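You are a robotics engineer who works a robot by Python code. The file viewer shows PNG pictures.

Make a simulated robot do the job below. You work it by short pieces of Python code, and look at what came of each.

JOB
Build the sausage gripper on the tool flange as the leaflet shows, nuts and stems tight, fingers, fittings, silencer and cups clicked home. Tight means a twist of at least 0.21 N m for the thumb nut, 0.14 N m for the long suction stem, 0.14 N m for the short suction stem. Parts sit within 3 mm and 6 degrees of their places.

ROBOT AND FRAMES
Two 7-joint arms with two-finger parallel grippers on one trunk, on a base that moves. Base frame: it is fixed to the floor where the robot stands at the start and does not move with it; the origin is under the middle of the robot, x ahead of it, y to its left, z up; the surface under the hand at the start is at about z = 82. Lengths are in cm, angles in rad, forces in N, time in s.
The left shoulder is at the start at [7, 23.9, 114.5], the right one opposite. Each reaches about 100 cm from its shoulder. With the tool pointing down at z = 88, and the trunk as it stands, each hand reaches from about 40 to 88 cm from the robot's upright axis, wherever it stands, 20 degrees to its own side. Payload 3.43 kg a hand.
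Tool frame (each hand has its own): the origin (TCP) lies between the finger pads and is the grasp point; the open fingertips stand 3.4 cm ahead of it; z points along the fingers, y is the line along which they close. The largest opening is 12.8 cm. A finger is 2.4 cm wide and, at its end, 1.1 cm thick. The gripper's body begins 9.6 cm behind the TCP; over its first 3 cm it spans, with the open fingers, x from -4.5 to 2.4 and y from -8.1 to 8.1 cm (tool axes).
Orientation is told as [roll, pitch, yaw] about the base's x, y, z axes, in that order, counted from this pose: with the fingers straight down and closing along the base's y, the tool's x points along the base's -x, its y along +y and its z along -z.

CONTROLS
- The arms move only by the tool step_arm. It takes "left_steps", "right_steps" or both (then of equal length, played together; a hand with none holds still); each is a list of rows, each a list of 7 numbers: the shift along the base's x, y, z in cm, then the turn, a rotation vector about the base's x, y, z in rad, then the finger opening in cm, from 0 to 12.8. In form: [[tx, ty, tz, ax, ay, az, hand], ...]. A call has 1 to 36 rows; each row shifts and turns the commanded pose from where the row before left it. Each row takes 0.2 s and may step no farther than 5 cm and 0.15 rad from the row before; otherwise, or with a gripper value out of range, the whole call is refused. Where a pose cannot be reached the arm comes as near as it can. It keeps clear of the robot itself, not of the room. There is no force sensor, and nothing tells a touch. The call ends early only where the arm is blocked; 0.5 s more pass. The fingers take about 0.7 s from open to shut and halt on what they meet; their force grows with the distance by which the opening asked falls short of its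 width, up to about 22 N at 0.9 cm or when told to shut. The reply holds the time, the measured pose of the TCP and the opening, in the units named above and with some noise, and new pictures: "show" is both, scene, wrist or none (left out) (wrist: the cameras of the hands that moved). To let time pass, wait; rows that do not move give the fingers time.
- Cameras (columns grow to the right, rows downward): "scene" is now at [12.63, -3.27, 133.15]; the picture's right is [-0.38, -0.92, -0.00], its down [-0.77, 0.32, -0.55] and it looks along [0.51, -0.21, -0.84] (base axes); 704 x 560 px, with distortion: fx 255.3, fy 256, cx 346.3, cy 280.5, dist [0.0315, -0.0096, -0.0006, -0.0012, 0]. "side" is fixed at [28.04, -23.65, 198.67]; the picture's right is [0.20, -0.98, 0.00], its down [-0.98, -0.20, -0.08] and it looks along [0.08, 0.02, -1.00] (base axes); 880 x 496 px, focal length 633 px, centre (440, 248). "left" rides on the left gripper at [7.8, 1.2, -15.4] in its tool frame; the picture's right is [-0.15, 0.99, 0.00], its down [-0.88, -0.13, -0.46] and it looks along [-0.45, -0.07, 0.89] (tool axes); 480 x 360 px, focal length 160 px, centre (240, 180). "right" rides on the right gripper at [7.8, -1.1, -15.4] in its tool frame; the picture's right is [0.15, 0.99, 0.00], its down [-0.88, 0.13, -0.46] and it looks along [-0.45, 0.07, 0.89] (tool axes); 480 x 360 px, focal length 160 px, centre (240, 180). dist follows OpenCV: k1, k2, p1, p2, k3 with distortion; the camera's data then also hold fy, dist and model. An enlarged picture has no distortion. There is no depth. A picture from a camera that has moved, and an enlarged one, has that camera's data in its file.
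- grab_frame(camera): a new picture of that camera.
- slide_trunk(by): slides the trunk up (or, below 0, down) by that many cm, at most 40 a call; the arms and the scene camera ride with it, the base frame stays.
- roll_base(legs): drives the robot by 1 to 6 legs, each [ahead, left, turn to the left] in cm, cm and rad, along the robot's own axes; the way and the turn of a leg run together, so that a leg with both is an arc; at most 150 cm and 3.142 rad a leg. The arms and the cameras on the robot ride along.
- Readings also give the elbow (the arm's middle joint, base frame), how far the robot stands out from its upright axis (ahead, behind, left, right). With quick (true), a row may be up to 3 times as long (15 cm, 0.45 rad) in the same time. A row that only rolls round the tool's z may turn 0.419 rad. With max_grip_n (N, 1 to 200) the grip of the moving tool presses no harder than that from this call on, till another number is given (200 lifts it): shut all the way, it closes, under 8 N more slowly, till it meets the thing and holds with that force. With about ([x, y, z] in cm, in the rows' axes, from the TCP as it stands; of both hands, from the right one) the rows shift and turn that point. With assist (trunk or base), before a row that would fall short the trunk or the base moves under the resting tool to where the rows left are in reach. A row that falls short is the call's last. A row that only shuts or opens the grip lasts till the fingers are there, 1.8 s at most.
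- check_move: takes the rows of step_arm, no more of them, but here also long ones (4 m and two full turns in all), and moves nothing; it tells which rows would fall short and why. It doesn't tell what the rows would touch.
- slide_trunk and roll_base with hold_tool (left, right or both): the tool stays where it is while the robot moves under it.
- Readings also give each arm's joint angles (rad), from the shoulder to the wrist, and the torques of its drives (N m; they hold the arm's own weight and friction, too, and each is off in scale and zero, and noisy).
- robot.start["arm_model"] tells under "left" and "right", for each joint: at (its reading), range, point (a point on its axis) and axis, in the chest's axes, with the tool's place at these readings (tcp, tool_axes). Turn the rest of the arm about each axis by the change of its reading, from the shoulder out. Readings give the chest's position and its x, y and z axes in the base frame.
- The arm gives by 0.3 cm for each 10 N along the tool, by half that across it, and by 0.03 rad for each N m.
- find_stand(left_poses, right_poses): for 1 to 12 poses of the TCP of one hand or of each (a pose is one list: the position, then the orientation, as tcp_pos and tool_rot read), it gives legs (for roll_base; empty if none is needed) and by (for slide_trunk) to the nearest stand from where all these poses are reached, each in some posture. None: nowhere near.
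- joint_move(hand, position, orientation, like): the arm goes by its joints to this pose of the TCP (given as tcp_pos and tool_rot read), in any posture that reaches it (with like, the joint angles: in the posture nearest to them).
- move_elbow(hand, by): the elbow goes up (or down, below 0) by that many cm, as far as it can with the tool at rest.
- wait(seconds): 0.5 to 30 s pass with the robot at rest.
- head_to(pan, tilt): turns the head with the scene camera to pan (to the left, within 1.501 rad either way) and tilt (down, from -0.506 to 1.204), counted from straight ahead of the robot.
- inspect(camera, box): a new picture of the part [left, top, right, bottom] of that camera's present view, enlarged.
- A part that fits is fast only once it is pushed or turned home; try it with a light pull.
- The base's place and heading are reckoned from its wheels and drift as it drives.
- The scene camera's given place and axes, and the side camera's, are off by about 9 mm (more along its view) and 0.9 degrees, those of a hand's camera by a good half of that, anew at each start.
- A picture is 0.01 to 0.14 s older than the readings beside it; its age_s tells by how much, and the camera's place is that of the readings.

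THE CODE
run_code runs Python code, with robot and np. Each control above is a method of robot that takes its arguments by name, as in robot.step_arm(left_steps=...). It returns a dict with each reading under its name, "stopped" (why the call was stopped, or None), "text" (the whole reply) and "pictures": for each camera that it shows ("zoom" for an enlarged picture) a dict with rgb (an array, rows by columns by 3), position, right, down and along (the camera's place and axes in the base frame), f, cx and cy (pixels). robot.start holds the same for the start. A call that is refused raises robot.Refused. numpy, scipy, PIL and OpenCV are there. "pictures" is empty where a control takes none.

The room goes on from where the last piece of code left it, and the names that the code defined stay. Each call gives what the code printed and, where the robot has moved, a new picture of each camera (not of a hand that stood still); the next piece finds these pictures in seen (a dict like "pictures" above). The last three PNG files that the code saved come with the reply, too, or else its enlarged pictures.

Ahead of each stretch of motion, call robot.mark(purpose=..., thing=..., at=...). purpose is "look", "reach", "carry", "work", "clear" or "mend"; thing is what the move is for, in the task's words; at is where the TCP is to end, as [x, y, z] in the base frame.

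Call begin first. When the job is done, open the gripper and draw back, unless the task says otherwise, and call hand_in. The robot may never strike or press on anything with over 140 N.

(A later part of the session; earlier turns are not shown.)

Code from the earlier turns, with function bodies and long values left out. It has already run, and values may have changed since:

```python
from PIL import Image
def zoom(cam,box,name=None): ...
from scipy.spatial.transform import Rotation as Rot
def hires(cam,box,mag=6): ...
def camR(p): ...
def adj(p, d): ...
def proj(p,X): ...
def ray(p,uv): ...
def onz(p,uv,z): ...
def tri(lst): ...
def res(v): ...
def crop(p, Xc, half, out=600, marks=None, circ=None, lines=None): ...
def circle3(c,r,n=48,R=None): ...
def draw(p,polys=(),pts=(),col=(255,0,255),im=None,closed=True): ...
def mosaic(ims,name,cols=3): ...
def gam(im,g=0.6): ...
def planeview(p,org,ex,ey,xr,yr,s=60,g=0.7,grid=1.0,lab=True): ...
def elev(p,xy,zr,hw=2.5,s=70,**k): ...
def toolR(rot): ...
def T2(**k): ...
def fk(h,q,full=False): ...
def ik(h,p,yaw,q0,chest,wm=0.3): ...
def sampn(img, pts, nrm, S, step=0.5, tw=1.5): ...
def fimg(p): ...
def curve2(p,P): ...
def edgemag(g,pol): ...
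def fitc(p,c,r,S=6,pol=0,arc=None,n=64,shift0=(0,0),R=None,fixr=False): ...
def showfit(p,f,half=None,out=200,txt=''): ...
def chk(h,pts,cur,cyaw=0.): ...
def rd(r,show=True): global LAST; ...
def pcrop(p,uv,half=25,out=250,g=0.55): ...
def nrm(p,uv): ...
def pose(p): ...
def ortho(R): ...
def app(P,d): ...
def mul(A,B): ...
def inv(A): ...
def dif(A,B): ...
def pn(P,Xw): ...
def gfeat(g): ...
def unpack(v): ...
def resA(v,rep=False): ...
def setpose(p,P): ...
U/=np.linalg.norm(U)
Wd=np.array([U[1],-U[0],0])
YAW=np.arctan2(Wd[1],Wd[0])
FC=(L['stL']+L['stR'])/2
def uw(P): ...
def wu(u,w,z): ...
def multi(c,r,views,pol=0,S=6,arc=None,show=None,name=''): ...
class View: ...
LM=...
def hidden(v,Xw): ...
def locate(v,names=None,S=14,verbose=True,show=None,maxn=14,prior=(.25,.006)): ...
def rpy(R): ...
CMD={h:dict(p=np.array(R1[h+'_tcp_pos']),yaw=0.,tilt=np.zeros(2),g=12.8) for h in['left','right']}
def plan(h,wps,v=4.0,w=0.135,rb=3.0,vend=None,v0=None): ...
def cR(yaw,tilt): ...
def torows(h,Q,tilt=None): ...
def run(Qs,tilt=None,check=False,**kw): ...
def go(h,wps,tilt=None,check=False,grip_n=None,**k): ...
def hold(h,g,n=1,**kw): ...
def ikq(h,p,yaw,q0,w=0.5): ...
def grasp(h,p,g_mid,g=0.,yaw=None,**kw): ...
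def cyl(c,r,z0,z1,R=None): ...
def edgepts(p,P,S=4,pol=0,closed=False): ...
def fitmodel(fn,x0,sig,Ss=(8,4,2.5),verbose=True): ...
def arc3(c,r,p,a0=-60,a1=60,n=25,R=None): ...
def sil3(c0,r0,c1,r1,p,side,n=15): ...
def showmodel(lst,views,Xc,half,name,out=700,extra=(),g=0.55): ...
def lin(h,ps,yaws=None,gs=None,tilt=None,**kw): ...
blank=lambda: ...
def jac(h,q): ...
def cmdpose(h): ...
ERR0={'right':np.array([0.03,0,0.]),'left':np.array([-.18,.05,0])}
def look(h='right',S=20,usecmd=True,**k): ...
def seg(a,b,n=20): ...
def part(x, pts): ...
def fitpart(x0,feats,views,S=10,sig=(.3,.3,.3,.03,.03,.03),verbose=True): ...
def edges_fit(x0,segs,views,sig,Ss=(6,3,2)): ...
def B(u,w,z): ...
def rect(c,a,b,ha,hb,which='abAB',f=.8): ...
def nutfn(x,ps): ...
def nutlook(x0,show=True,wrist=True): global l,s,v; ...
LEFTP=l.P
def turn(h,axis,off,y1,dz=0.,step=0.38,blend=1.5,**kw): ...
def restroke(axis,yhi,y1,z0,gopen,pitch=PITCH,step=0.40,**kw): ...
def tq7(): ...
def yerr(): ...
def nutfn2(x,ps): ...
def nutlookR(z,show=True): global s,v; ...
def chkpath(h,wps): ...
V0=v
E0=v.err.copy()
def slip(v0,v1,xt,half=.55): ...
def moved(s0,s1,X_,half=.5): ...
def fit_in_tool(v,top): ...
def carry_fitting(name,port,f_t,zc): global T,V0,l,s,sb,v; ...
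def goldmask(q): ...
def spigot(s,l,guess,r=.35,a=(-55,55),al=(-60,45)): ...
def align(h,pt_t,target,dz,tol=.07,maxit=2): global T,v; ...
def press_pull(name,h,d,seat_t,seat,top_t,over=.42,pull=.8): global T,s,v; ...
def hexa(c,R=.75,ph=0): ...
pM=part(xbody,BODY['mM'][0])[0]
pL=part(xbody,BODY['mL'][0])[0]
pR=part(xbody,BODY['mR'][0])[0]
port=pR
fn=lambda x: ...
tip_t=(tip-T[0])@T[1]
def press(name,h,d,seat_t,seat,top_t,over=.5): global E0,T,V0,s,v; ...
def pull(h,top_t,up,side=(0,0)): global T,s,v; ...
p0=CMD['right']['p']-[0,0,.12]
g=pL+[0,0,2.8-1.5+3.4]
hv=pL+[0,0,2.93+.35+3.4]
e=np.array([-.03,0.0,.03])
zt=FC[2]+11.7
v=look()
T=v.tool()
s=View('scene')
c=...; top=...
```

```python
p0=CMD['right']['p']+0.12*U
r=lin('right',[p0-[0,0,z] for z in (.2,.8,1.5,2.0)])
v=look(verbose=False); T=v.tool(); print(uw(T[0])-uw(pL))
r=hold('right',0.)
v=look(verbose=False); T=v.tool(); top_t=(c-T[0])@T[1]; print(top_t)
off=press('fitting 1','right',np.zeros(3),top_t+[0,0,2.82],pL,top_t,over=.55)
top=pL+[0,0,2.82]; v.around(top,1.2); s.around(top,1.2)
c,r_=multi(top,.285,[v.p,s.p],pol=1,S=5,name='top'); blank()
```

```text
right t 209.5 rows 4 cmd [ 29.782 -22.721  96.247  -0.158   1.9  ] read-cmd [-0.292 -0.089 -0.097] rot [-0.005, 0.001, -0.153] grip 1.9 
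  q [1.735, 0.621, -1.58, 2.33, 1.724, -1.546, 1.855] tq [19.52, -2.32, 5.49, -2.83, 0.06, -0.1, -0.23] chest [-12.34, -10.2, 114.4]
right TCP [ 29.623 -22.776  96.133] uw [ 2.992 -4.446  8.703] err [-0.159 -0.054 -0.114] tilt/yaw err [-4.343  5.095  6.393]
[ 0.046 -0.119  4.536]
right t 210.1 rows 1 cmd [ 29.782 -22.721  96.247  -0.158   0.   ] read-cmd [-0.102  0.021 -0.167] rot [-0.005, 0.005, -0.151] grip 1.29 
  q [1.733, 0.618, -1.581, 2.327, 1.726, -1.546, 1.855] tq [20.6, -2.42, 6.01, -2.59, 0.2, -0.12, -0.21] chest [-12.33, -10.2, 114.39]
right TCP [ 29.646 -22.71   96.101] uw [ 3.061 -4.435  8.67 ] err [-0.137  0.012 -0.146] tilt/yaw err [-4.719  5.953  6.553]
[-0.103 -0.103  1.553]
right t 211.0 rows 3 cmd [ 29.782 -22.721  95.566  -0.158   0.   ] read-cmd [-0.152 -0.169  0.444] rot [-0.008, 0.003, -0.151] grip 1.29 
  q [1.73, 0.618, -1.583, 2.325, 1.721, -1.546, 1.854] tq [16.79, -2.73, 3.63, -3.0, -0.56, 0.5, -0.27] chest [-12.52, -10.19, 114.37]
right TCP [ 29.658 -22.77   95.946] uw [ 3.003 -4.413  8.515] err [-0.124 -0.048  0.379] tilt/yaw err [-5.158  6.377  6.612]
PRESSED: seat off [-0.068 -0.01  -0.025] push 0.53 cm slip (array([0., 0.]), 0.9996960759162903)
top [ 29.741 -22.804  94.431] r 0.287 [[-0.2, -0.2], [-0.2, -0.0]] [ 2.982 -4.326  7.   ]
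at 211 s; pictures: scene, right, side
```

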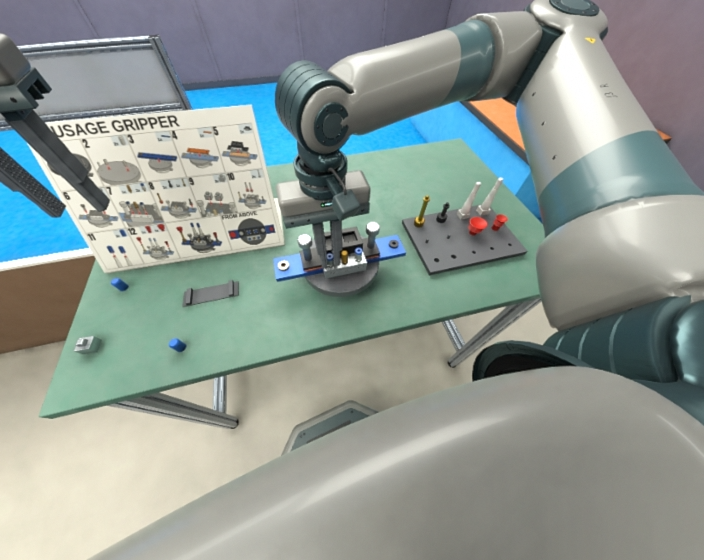

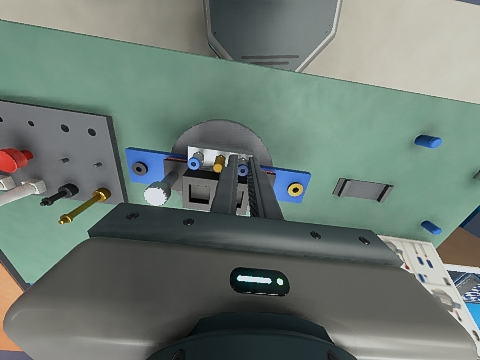

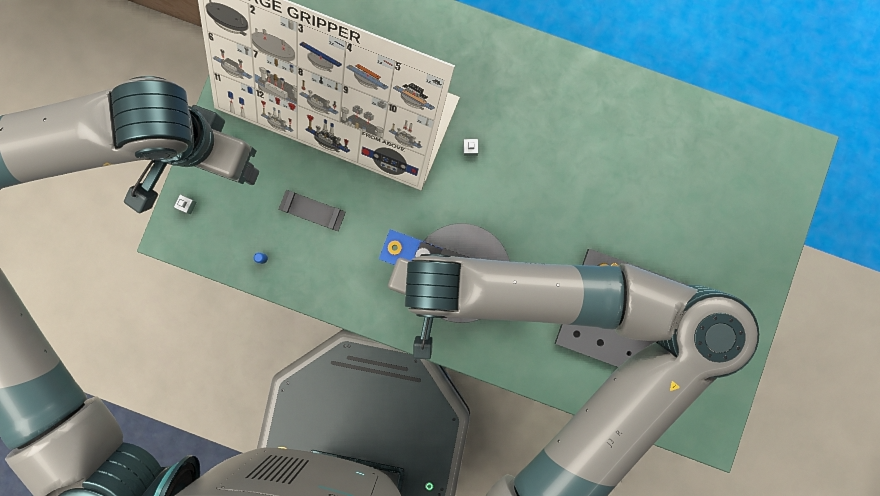

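```python
r=lin('right',[CMD['right']['p']-0.06*U-0.03*Wd-[0,0,.25]])
v=look(usecmd=False,verbose=False); T=v.tool(); s=View('scene'); locate(s,verbose=False)
v.around(top,1.2); s.around(top,1.2); c,r_=multi(top,.285,[v.p,s.p],pol=1,S=5,name='top')
top_t=(c-T[0])@T[1]
pull('right',top_t,v.err[2]+0.2,(-.04,0)); blank()
```

```text
right t 211.5 rows 1 cmd [ 29.743 -22.776  95.316  -0.158   0.   ] read-cmd [-0.113 -0.114  0.694] rot [-0.008, 0.005, -0.151] grip 1.29 
  q [1.73, 0.62, -1.583, 2.323, 1.721, -1.546, 1.85] tq [15.47, -1.99, 2.49, -2.97, -0.92, 0.34, -0.28] chest [-12.56, -10.16, 114.36]
right TCP [ 29.653 -22.771  95.949] uw [ 3.001 -4.418  8.518] err [-0.09   0.005  0.633] tilt/yaw err [-5.613  5.778  6.933]
top [ 29.735 -22.804  94.441] r 0.287 [[-0.1, -0.1], [-0.1, -0.0]] [ 2.981 -4.331  7.01 ]
right t 213.1 rows 2 cmd [ 29.703 -22.776  96.149  -0.158   0.   ] read-cmd [-0.163 -0.044  0.271] rot [-0.006, 0.0, -0.151] grip 1.29 
  q [1.738, 0.621, -1.574, 2.332, 1.731, -1.55, 1.857] tq [19.55, -1.38, 5.65, -2.46, 0.39, -0.18, -0.26] chest [-12.17, -10.2, 114.35]
right TCP [ 29.581 -22.815  96.411] uw [ 2.947 -4.482  8.98 ] err [-0.122 -0.039  0.262] tilt/yaw err [-3.848  1.387  5.671]
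PULLED: TCP rose [-0.072 -0.044  0.462] slip (array([0., 0.]), 0.9934864044189453) part moved in head view (array([ 0.048, -0.276]), 0.995)
at 213 s; pictures: scene, right, side
```

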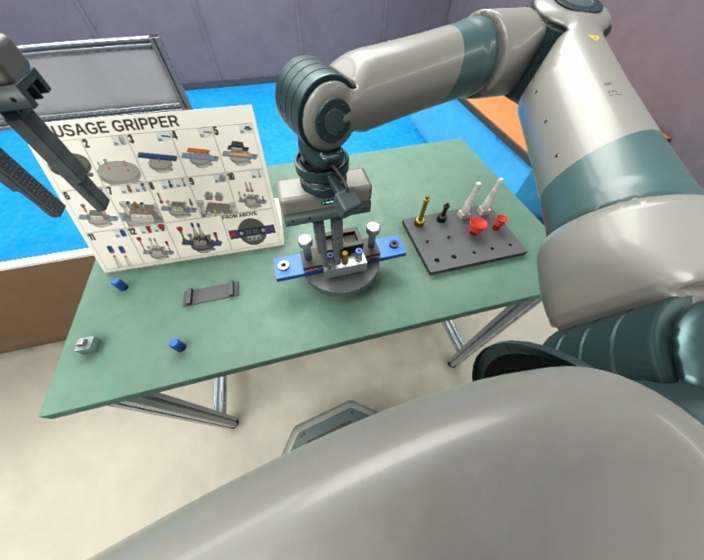

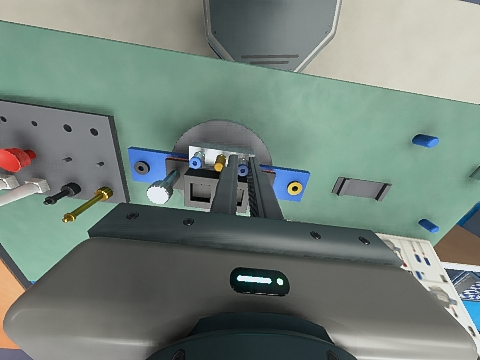

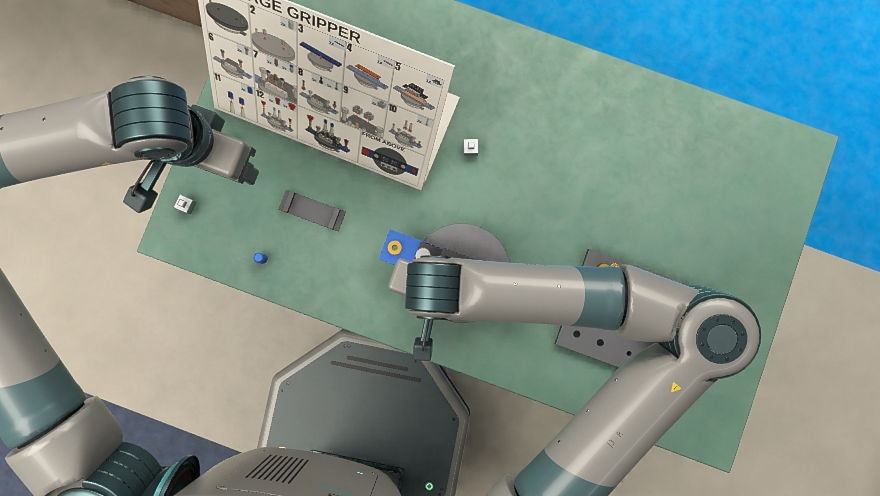

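```python
robot.mark(purpose='mend',thing='fitting 1',at=[float(x) for x in CMD['right']['p']+[0,0,.85]])
p0=CMD['right']['p']
r=lin('right',[p0+[0,0,.45],p0+[0,0,.9]])
v=look(usecmd=False,verbose=False); T=v.tool(); s=View('scene'); locate(s,verbose=False); l=View('left'); l.P=LEFTP; locate(l,verbose=False)
top=T[0]+T[1]@top_t; v.around(top,1.2); s.around(top,1.2); c,r_=multi(top,.285,[v.p,s.p],pol=1,S=5,name='top'); print('top off',uw(c)-uw(pL))
x,fn=spigot(s,l,c-[0,0,3.67]); print('tip off port',x[:3]-uw(pL))
showmodel(fn(x),(s,l),pL+[0,0,.6],1.4,'a.png',out=500,extra=[circle3(pL,.45)])
```

```text
right t 214.7 rows 2 cmd [ 29.703 -22.776  97.049  -0.158   0.   ] read-cmd [-0.273 -0.094 -0.039] rot [-0.006, 0.0, -0.152] grip 1.29 
  q [1.747, 0.621, -1.566, 2.328, 1.747, -1.555, 1.855] tq [19.52, -2.31, 5.45, -2.79, 0.05, -0.1, -0.2] chest [-12.18, -10.21, 114.34]
right TCP [ 29.564 -22.837  97.039] uw [ 2.922 -4.496  9.608] err [-0.14  -0.061 -0.011] tilt/yaw err [-4.011  3.263  6.036]
top [ 29.65  -22.872  95.536] r 0.288 [[-0.1, -0.1], [-0.1, -0.0]] [ 2.901 -4.405  8.105]
top off [-0.045 -0.078  3.939]
fit [ 2.908 -4.412  4.469  0.36 ] +- [0.011 0.009 0.027 0.018] med res [0.05, 0.08]
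tip off port [-0.038 -0.085  0.302]
at 215 s; pictures: scene, right, side, a.png
```

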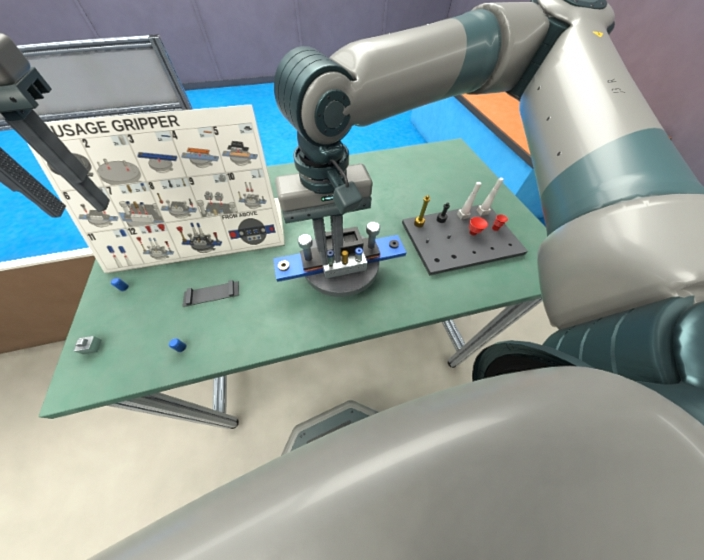

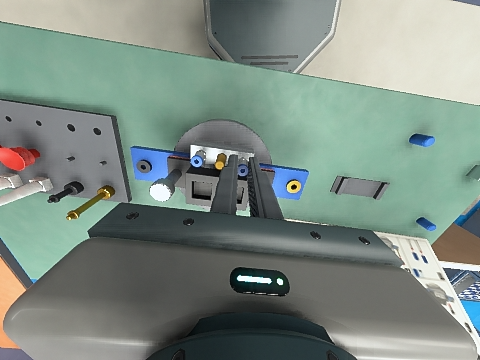

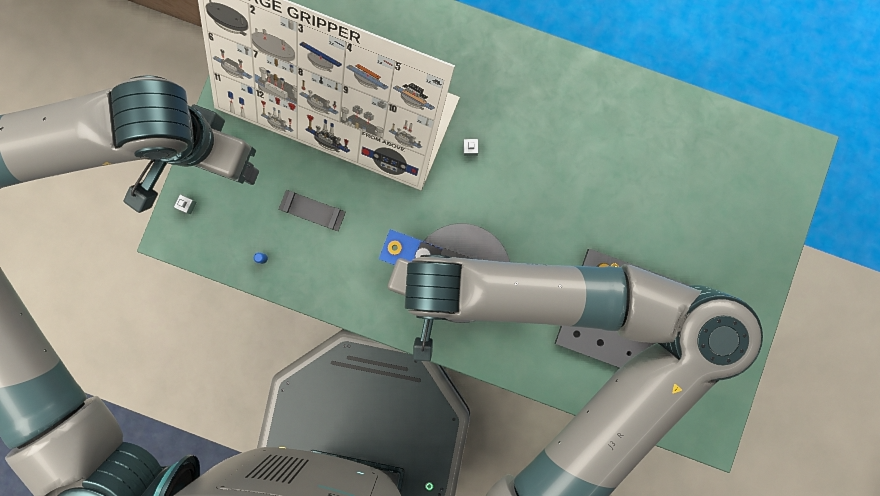

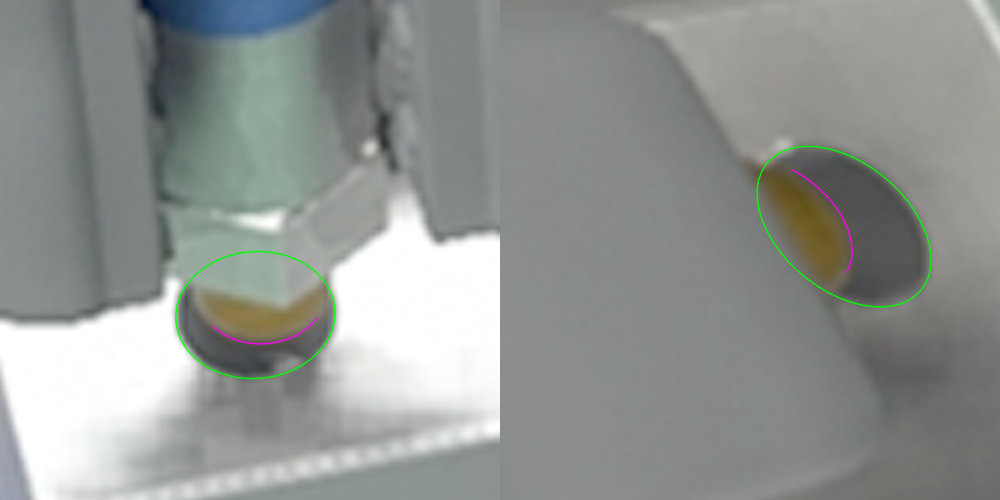

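```python
tip_t=(wu(*x[:3])-T[0])@T[1]; print(tip_t,top_t,uw(pL))
top_t=tip_t-[0,0,3.67]
off=press('left hose fitting into the OPEN port','right',0.04*U+0.05*Wd,tip_t-[0,0,.87],pL,top_t,over=.6)
print('top',uw(T[0]+T[1]@top_t),'err',v.err)
l=View('left'); l.P=LEFTP; locate(l)
top=pL+[0,0,2.8]
mosaic([gam(vv.crop(pL+[0,0,1.5],3,500)['rgb'],.6) for vv in (s,l,v)],'a.png')
```

```text
[-0.1    0.006  5.139] [-0.095 -0.012  1.508] [ 2.946 -4.328  4.167]
right t 216.5 rows 7 cmd [ 29.759 -22.744  95.277  -0.158   0.   ] read-cmd [-0.129 -0.226  0.643] rot [-0.007, -0.003, -0.154] grip 1.29 
  q [1.726, 0.62, -1.58, 2.328, 1.714, -1.548, 1.857] tq [13.21, -3.42, 0.82, -1.79, -0.33, 0.57, -0.21] chest [-12.4, -10.27, 114.54]
right TCP [ 29.635 -22.795  95.935] uw [ 2.975 -4.431  8.504] err [-0.123 -0.051  0.657] tilt/yaw err [-4.186  0.238  5.722]
PRESSED: seat off [ 0.017 -0.005  0.068] push 0.67 cm slip (array([0., 0.]), 0.9939145445823669)
top [ 2.975 -4.332  7.035] err [-0.123 -0.051  0.657]
left loc [-0.068 -0.036 -0.028] [0.468 0.32  0.191] capA:0.6 capB:0.3 stemK:0.1 bbG:0.1
at 216 s; pictures: scene, right, side, a.png
```

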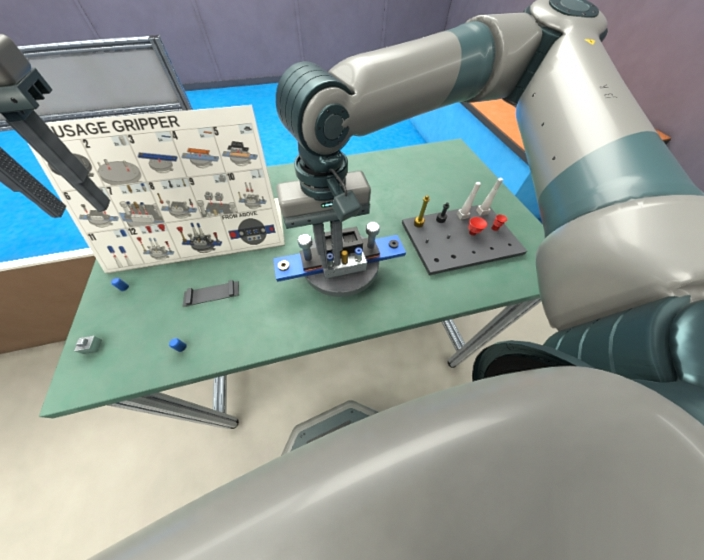

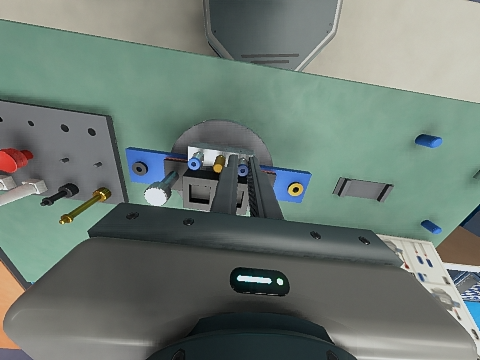

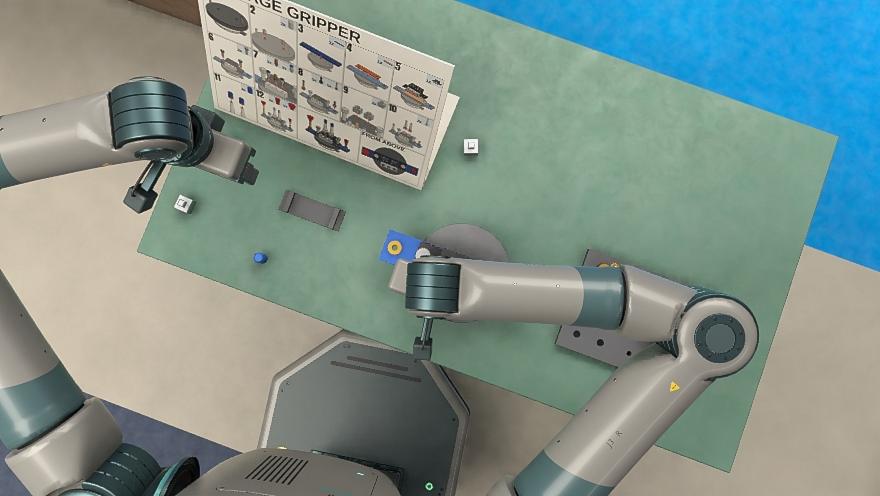

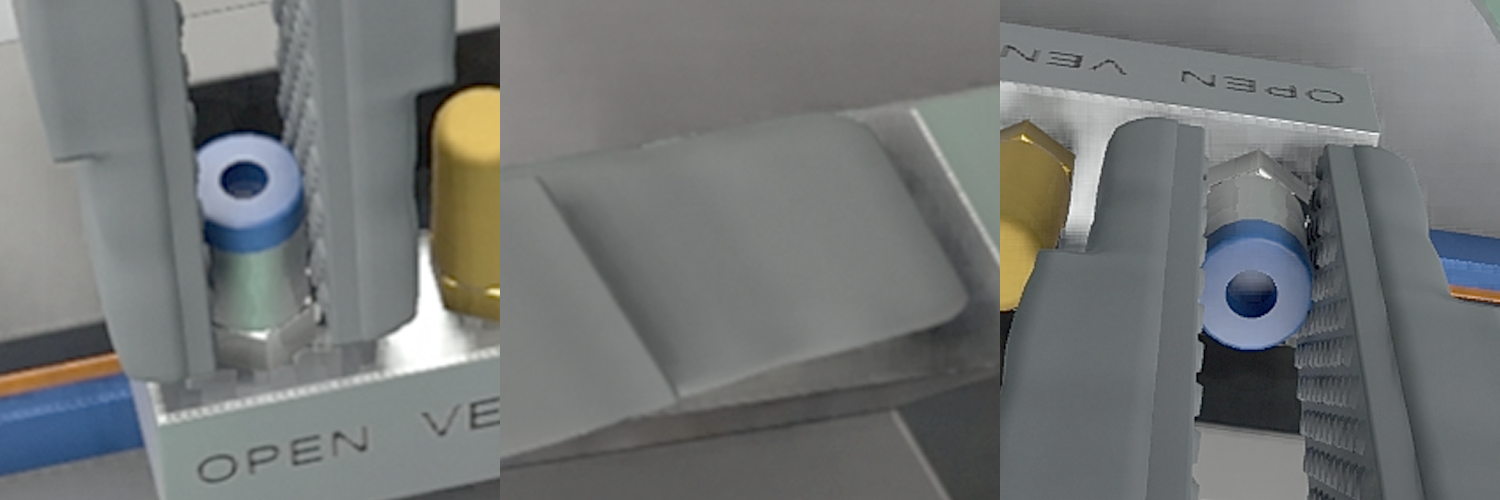

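```python
def fittop(s,v,g,name='',r=.3):
    for vv in (s,v): vv.around(g,1.0)
    return multi(g,r,[s.p,v.p],0,6,name=name)
cL,_=fittop(s,v,pL+[0,0,2.83],'L'); cR,_=fittop(s,v,pR+[0,0,2.81],'R')
print(uw(pR),LAST['right_joint torques'])
```

```text
L [ 29.725 -22.834  94.438] r 0.288 [[-0.1, -0.0], [-0.2, -0.1]] [ 2.951 -4.336  7.008]
R [ 28.834 -28.577  94.416] r 0.289 [[-0.2, 0.1], [-0.3, -0.0]] [-2.861 -4.31   6.986]
[-2.854 -4.32   4.167] [13.21, -3.42, 0.82, -1.79, -0.33, 0.57, -0.21]
at 216 s; pictures: none, as the robot has not moved
```

```python
robot.mark(purpose='work',thing='left hose fitting: light test pull',at=[float(a) for a in CMD['right']['p']+[0,0,.8]])
pull('right',top_t,v.err[2]+0.14,(-.04,0))
cL,_=fittop(s,v,pL+[0,0,2.83],'L'); blank()
```

```text
Traceback (most recent call last):
  File "code84", line 5, in pull
    r=lin(h,[p1+[0,0,z] for z in (up*.6,up)])
  File "code30", line 7, in lin
    return run({h:np.array([np.r_[c['p'],c['yaw'],c['g']]]+[np.r_[p,y,g] for p,y,g in zip(ps,yaws,gs)])},None if tilt is None else {h:tilt},**kw)
  File "code24", line 110, in run
    Q=np.r_[Q,np.repeat(Q[-1:],n-len(Q),0)]; rows[h]=torows(h,Q,tilt.get(h))
                                                     ~~~~~~^^^^^^^^^^^^^^^^^
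  File "code24", line 104, in torows
    Ra=cR(Q[i,3],t0+(t1-t0)*i/n); Rb=cR(Q[i+1,3],t0+(t1-t0)*(i+1)/n)
TypeError: 'numpy.ndarray' object is not callable
at 216 s; pictures: none, as the robot has not moved
```

```python
def cR(yaw,tilt): return Rot.from_rotvec([tilt[0],tilt[1],0])*Rot.from_rotvec([0,0,yaw])
robot.mark(purpose='work',thing='left hose fitting: light test pull',at=[float(a) for a in CMD['right']['p']+[0,0,.8]])
pull('right',top_t,v.err[2]+0.14,(-.04,0))
ctop,_=fittop(s,v,pL+[0,0,2.83],'L'); blank()
```

```text
right t 217.1 rows 2 cmd [ 29.719 -22.744  96.075  -0.158   0.   ] read-cmd [-0.079 -0.226 -0.165] rot [-0.007, -0.001, -0.154] grip 1.29 
  q [1.728, 0.62, -1.578, 2.33, 1.717, -1.55, 1.859] tq [20.33, -1.89, 6.04, -2.84, -0.13, 0.12, -0.26] chest [-12.37, -10.19, 114.39]
right TCP [ 29.647 -22.797  95.923] uw [ 2.975 -4.42   8.493] err [-0.072 -0.052 -0.151] tilt/yaw err [-4.234  1.077  5.188]
PULLED: TCP rose [ 0.012 -0.001 -0.011] slip (array([0., 0.]), 0.996551513671875) part moved in head view (array([ 0.   , -0.012]), 0.996)
L [ 29.737 -22.836  94.437] r 0.287 [[-0.1, -0.0], [-0.2, -0.1]] [ 2.95  -4.325  7.006]
at 217 s; pictures: scene, side
```

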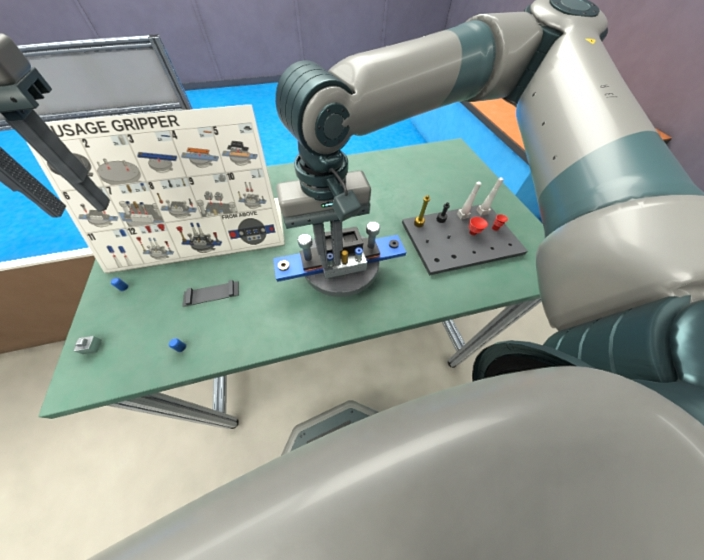

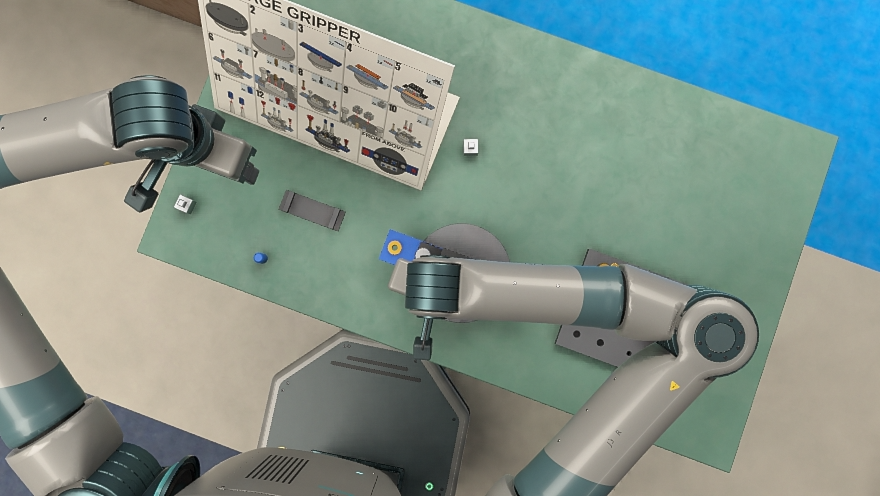

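```python
print({k:(uw(c[0]).round(3).tolist(),c[1:]) for k,c in LM.items()})
a=gam(s.crop(wu(-27,9.5,0),7,700)['rgb'],.7); b=gam(v.crop(wu(-27,9.5,0),7,700)['rgb'],.7)
c_=gam(s.crop(wu(-9.5,0,3),6,700)['rgb'],.6); d_=gam(v.crop(wu(-9.5,0,3),6,700)['rgb'],.6)
mosaic([a,b,c_,d_],'a.png',2)
z=zoom('side',[240,40,440,180]); Image.fromarray(z['rgb']).save('b.png')
z=zoom('scene',[150,175,215,235]); Image.fromarray(z['rgb']).save('c.png')
```

```text
{'capA': ([49.357, 8.122, -2.62], (0.68, -1, 2.0)), 'capB': ([35.396, -10.056, -2.621], (0.68, -1, 2.0)), 'cupB': ([-36.502, 3.007, -0.525], (2.09, 0, 1.0)), 'cupS': ([-43.002, 3.008, -0.525], (1.39, 0, 1.0)), 'stemK': ([-30.501, 9.517, 0.889], (0.79, 0, 1.0)), 'rim': ([0.004, 0.001, -0.018], (8.692, 0, 0.5)), 'rh1': ([-23.5, -3.0, -4.1], (0.655, 1, 0.5)), 'rh2': ([-28.0, -3.0, -4.1], (0.655, 1, 0.5)), 'bbG': ([12.454, -0.017, 1.795], (0.515, 1, 0.5)), 'bbK': ([-12.545, -0.012, 1.793], (0.42, 1, 0.5)), 'nutL': ([7.0, 0.0, 8.384], (1.22, 0, 1.0)), 'nutR': ([-7.0, -0.0, 8.384], (1.22, 0, 1.0))}
at 217 s; pictures: a.png, b.png, c.png
```

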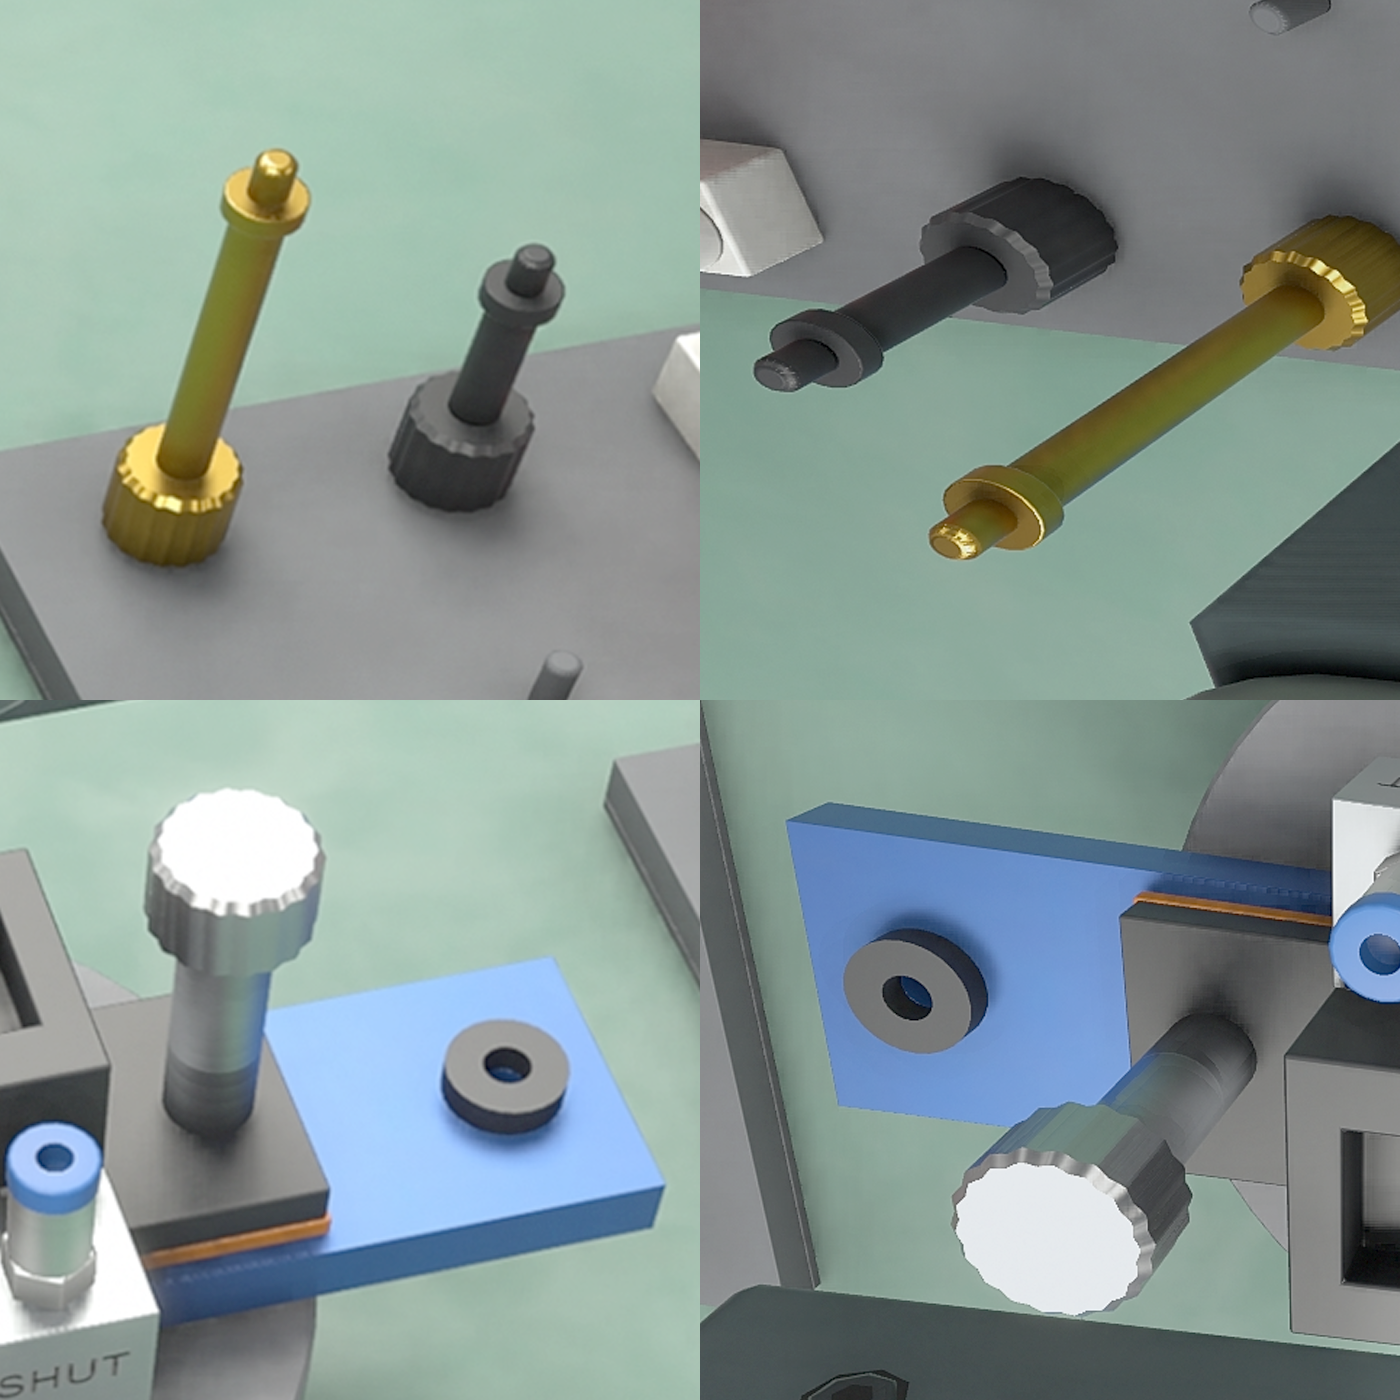

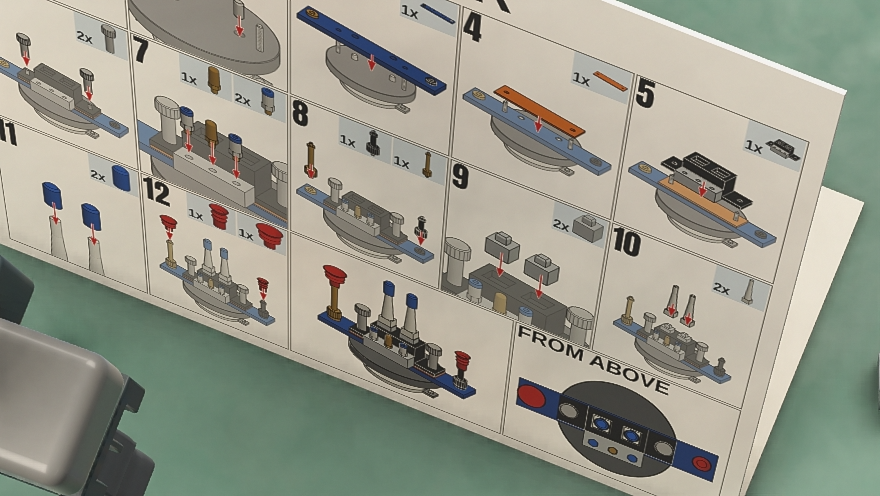

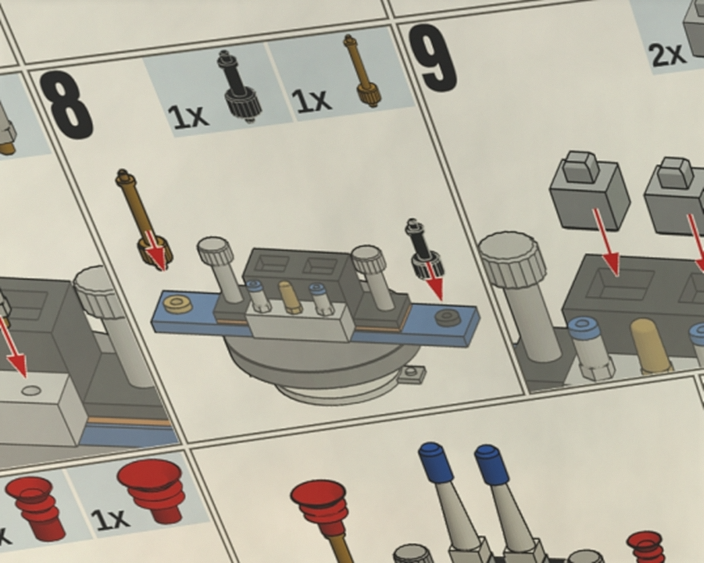

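```python
show=[]
for nm,g,r in [('Gcollar',wu(-24,9.5,4.375),.79),('Kcollar',wu(-30.5,9.5,.889),.79),('Gknurl',wu(-24,9.5,-2.4),1.2),('Kknurl',wu(-30.5,9.5,-2.4),1.2)]:
    for vv in (s,v): vv.around(g,2)
    multi(g,r,[s.p,v.p],0,6,show=show,name=nm)
mosaic(show,'a.png',4)
for u in (12.5,-12.5):
    for yy in (4.5,4.3,-1.2,-1.5):
        print('u',u,'yaw',yy,end=' '); chkpath('right',[(wu(u,0,13),1.4,None),(wu(u,0,5.6),1.4,None),(None,yy,None)])
```

```text
Gcollar [ 39.163 -51.66   91.787] r 0.800 [[-0.0, -0.0], [0.0, -0.0]] [-24.025   9.532   4.356]
Kcollar [ 38.115 -58.039  88.326] r 0.796 [[-0.0, 0.1], [-0.1, 0.1]] [-30.49    9.504   0.896]
Gknurl [ 39.072 -51.531  85.05 ] r 1.250 [[0.0, -0.2], [0.2, -0.3]] [-23.912   9.422  -2.381]
Kknurl [ 38.099 -58.02   85.   ] r 1.274 [[-0.0, 0.0], [-0.0, 0.0]] [-30.473   9.485  -2.43 ]
u 12.5 yaw 4.5 every row is in reach
u 12.5 yaw 4.3 every row is in reach
u 12.5 yaw -1.2 every row is in reach
u 12.5 yaw -1.5 every row is in reach
u -12.5 yaw 4.5 right hand would fall short: row 3 (row 3: joint 7 at its end (1 is at the shoulder); short by 0.0 cm and 0.209 rad; another posture of the arm reaches the last pose; with assist the robot looks for a place from which the rows are in reach)
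u -12.5 yaw 4.3 every row is in reach
u -12.5 yaw -1.2 every row is in reach
u -12.5 yaw -1.5 every row is in reach
at 217 s; pictures: scene, side, a.png
```

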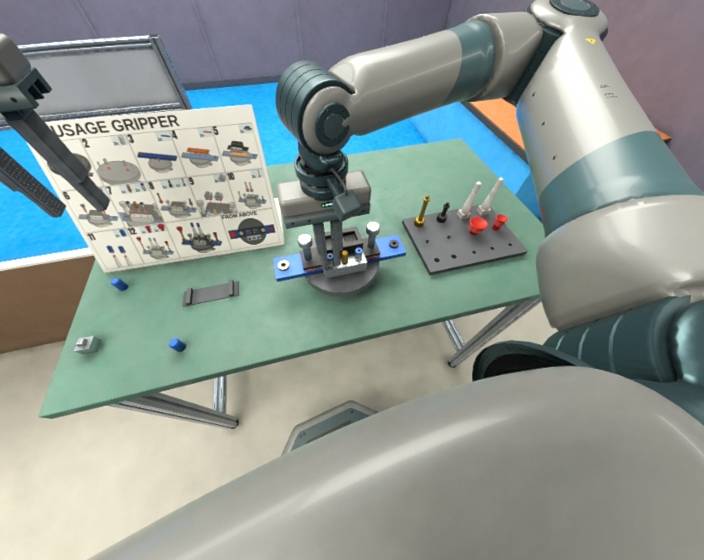

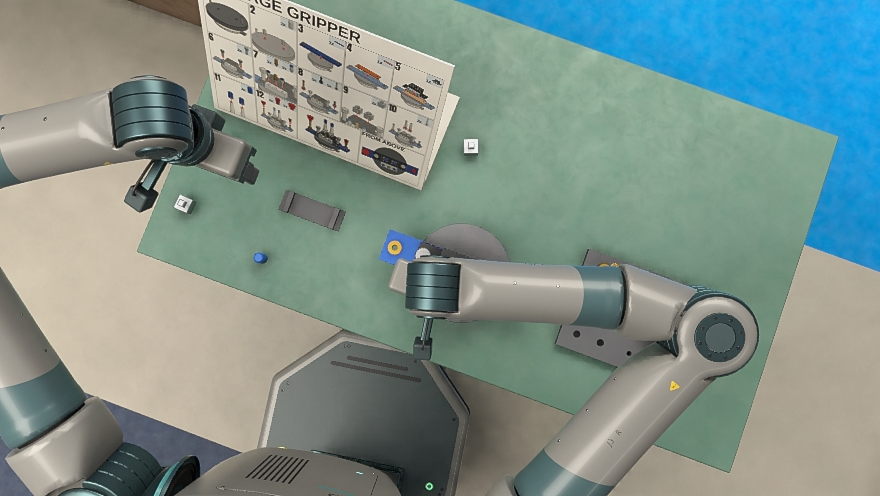

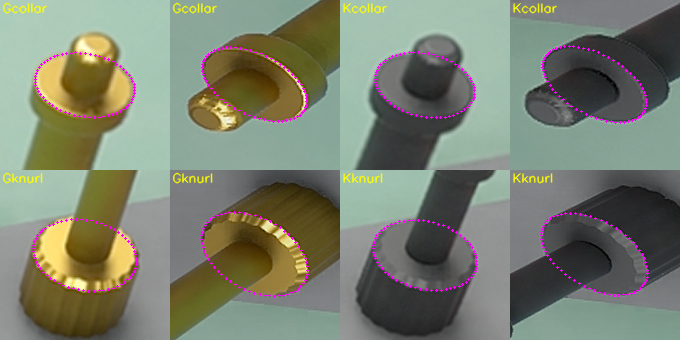

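```python
h='right'; p=CMD[h]['p'].copy()
SG=wu(-24,9.5,0); SK=wu(-30.5,9.5,0); YS=2.37
robot.mark(purpose='clear',thing='left hose fitting',at=[float(a) for a in p+[0,0,4.4]])
Q=np.array([np.r_[p,CMD[h]['yaw'],0],np.r_[p-[0,0,.11],CMD[h]['yaw'],0],np.r_[p-[0,0,.11],CMD[h]['yaw'],1.9]])
run({h:Q})
p=CMD[h]['p'].copy(); e=ERR0[h]
wps=[(p+[0,0,3.2],None,1.9),(p+[0,0,5.8],YAW+.1,2.2),(SG+[0,0,13.2]-e,YS-.15,4.2),(SG+[0,0,9.0]-e,YS,4.2),(SG+[0,0,2.0]-e,YS,4.0)]
robot.mark(purpose='reach',thing='long suction stem',at=[float(a) for a in wps[-1][0]])
go(h,wps,rb=[1,2,3,1],w=.145,v0=.9)
v=look(h); s=View('scene'); locate(s)
l=View('left'); l.P=LEFTP; locate(l)
fittop(s,l,pL+[0,0,2.83],'L'); fittop(s,l,pR+[0,0,2.81],'R')
mosaic([gam(s.crop(pM+[0,0,1.5],5,600)['rgb'],.7),gam(s.crop(SG,6,600)['rgb'],.7),gam(v.crop(SG,6,600)['rgb'],.7)],'a.png')
```

```text
right t 217.8 rows 2 cmd [ 29.719 -22.744  95.965  -0.158   1.9  ] read-cmd [-0.159  0.144 -0.025] rot [-0.007, -0.001, -0.154] grip 1.89 
  q [1.728, 0.618, -1.578, 2.334, 1.717, -1.548, 1.864] tq [20.28, -1.3, 5.67, -2.6, 0.22, -0.23, -0.26] chest [-12.36, -10.17, 114.43]
right t 223.6 rows 23 cmd [ 39.105 -51.63   89.431   2.37    4.   ] read-cmd [-0.055 -0.01  -0.091] rot [0.004, -0.001, 2.377] grip 4.02 
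  q [1.452, 1.199, -1.447, 1.988, 1.534, -1.6, -1.59] tq [16.79, 0.64, 7.24, -1.11, 0.18, -0.24, -0.22] chest [-12.27, -10.22, 114.2]
right loc [ 0.008 -0.039  0.056] [ 0.287 -1.34   1.785] cupB:0.1 cupS:0.1 stemK:0.1
right TCP [ 39.155 -51.626  89.361] uw [-23.992   9.518   1.931] err [ 0.049  0.005 -0.069] tilt/yaw err [ 3.58  -0.768  4.801]
scene loc [-0.039 -0.034 -0.011] [-0.653  0.292 -0.618] capA:0.4 capB:0.3 cupB:0.4 cupS:0.6 stemK:0.1 rh1:0.3 rh2:0.3 bbG:0.1 bbK:0.2 nutL:0.2 nutR:0.2
left loc [-0.162  0.027  0.023] [0.561 0.981 0.522] capA:0.6 capB:0.3 rh1:0.1 rh2:0.0 bbG:0.1 nutL:0.3 nutR:0.4
L [ 29.733 -22.841  94.424] r 0.282 [[-0.1, 0.2], [-0.1, 0.2]] [ 2.945 -4.328  6.993]
R [ 28.824 -28.576  94.426] r 0.281 [[-0.0, 0.1], [-0.1, 0.1]] [-2.862 -4.32   6.995]
at 224 s; pictures: scene, right, side, a.png
```

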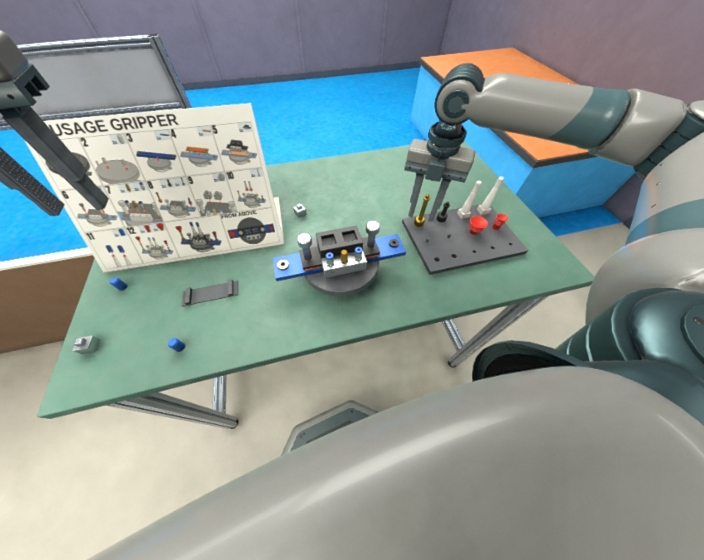

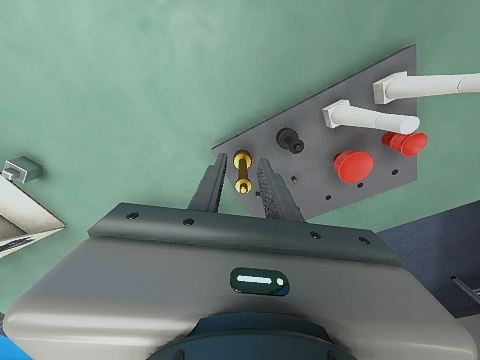

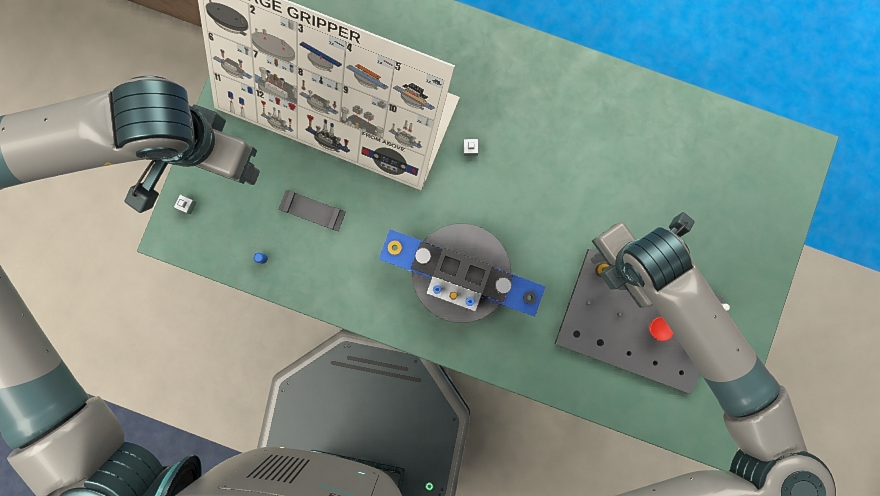

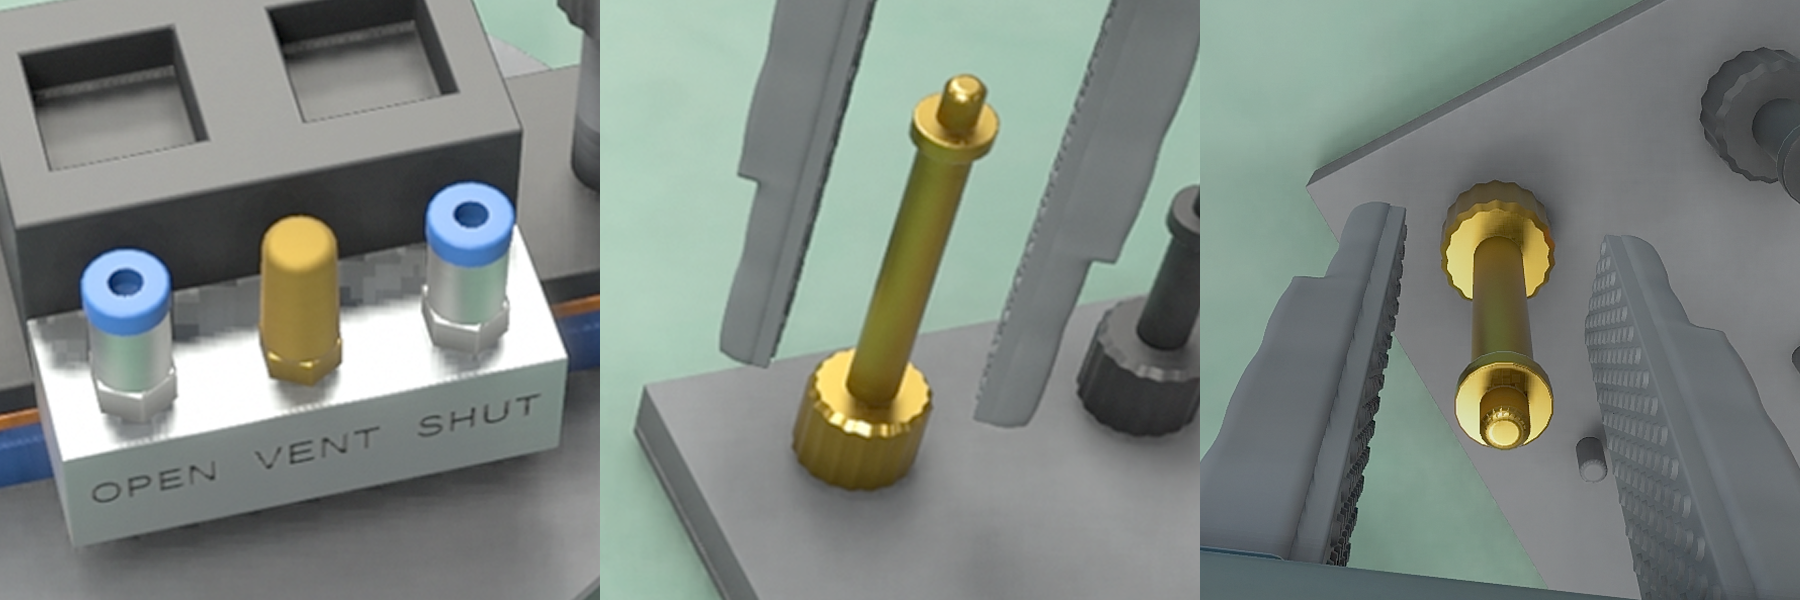

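```python
T=v.tool(); tgt=SG+[0,0,-.42]; p=CMD[h]['p']+(tgt-T[0])
robot.mark(purpose='reach',thing='long suction stem',at=[float(a) for a in p])
c=CMD[h]; y=c['yaw']
run({h:np.array([np.r_[c['p'],y,4.0],np.r_[p+[0,0,1.1],y,3.7],np.r_[p+[0,0,.3],y,3.4],np.r_[p,y,3.2],np.r_[p,y,0]])},{h:(-.004,-.001)})
v=look(h); s=View('scene'); locate(s); T=v.tool()
show=[]
for vv in (s,v): vv.around(SG+[0,0,4.37],1.5); vv.around(SG+[0,0,-2.4],2)
cG,_=multi(SG+[0,0,4.37],.79,[s.p,v.p],0,6,show=show,name='collar')
print('collar in tool',(cG-T[0])@T[1],'base in tool',(SG+[0,0,-4.1]-T[0])@T[1])
mosaic([gam(s.crop(SG,6,600)['rgb'],.7),gam(v.crop(SG,6,600)['rgb'],.7)]+show,'a.png',4)
```

```text
right t 225.1 rows 4 cmd [ 39.086 -51.635  87.08    2.37    0.   ] read-cmd [-0.006 -0.065 -0.03 ] rot [0.001, 0.0, 2.374] grip 2.49 
  q [1.41, 1.201, -1.459, 1.986, 1.497, -1.557, -1.593] tq [15.74, 2.83, 7.06, -1.07, -0.06, -0.22, -0.28] chest [-12.28, -10.21, 114.2]
right loc [-0.003 -0.02  -0.032] [ 1.184  0.895 -0.2  ] cupB:0.2 cupS:0.1 stemK:0.1
right TCP [ 39.15  -51.675  87.091] uw [-24.042   9.522  -0.34 ] err [ 0.064 -0.04   0.011] tilt/yaw err [1.538 1.271 4.581]
scene loc [-0.028 -0.031 -0.012] [-0.642  0.22  -0.604] capA:0.4 capB:0.3 cupB:0.5 cupS:0.6 stemK:0.1 rh1:0.3 rh2:0.3 bbG:0.1 bbK:0.2 nutL:0.2 nutR:0.2
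collar [ 39.167 -51.66   91.805] r 0.794 [[-0.0, -0.0], [0.1, 0.0]] [-24.024   9.536   4.374]
collar in tool [ 0.008 -0.015 -4.714] base in tool [-0.047 -0.028  3.76 ]
at 225 s; pictures: scene, right, side
```

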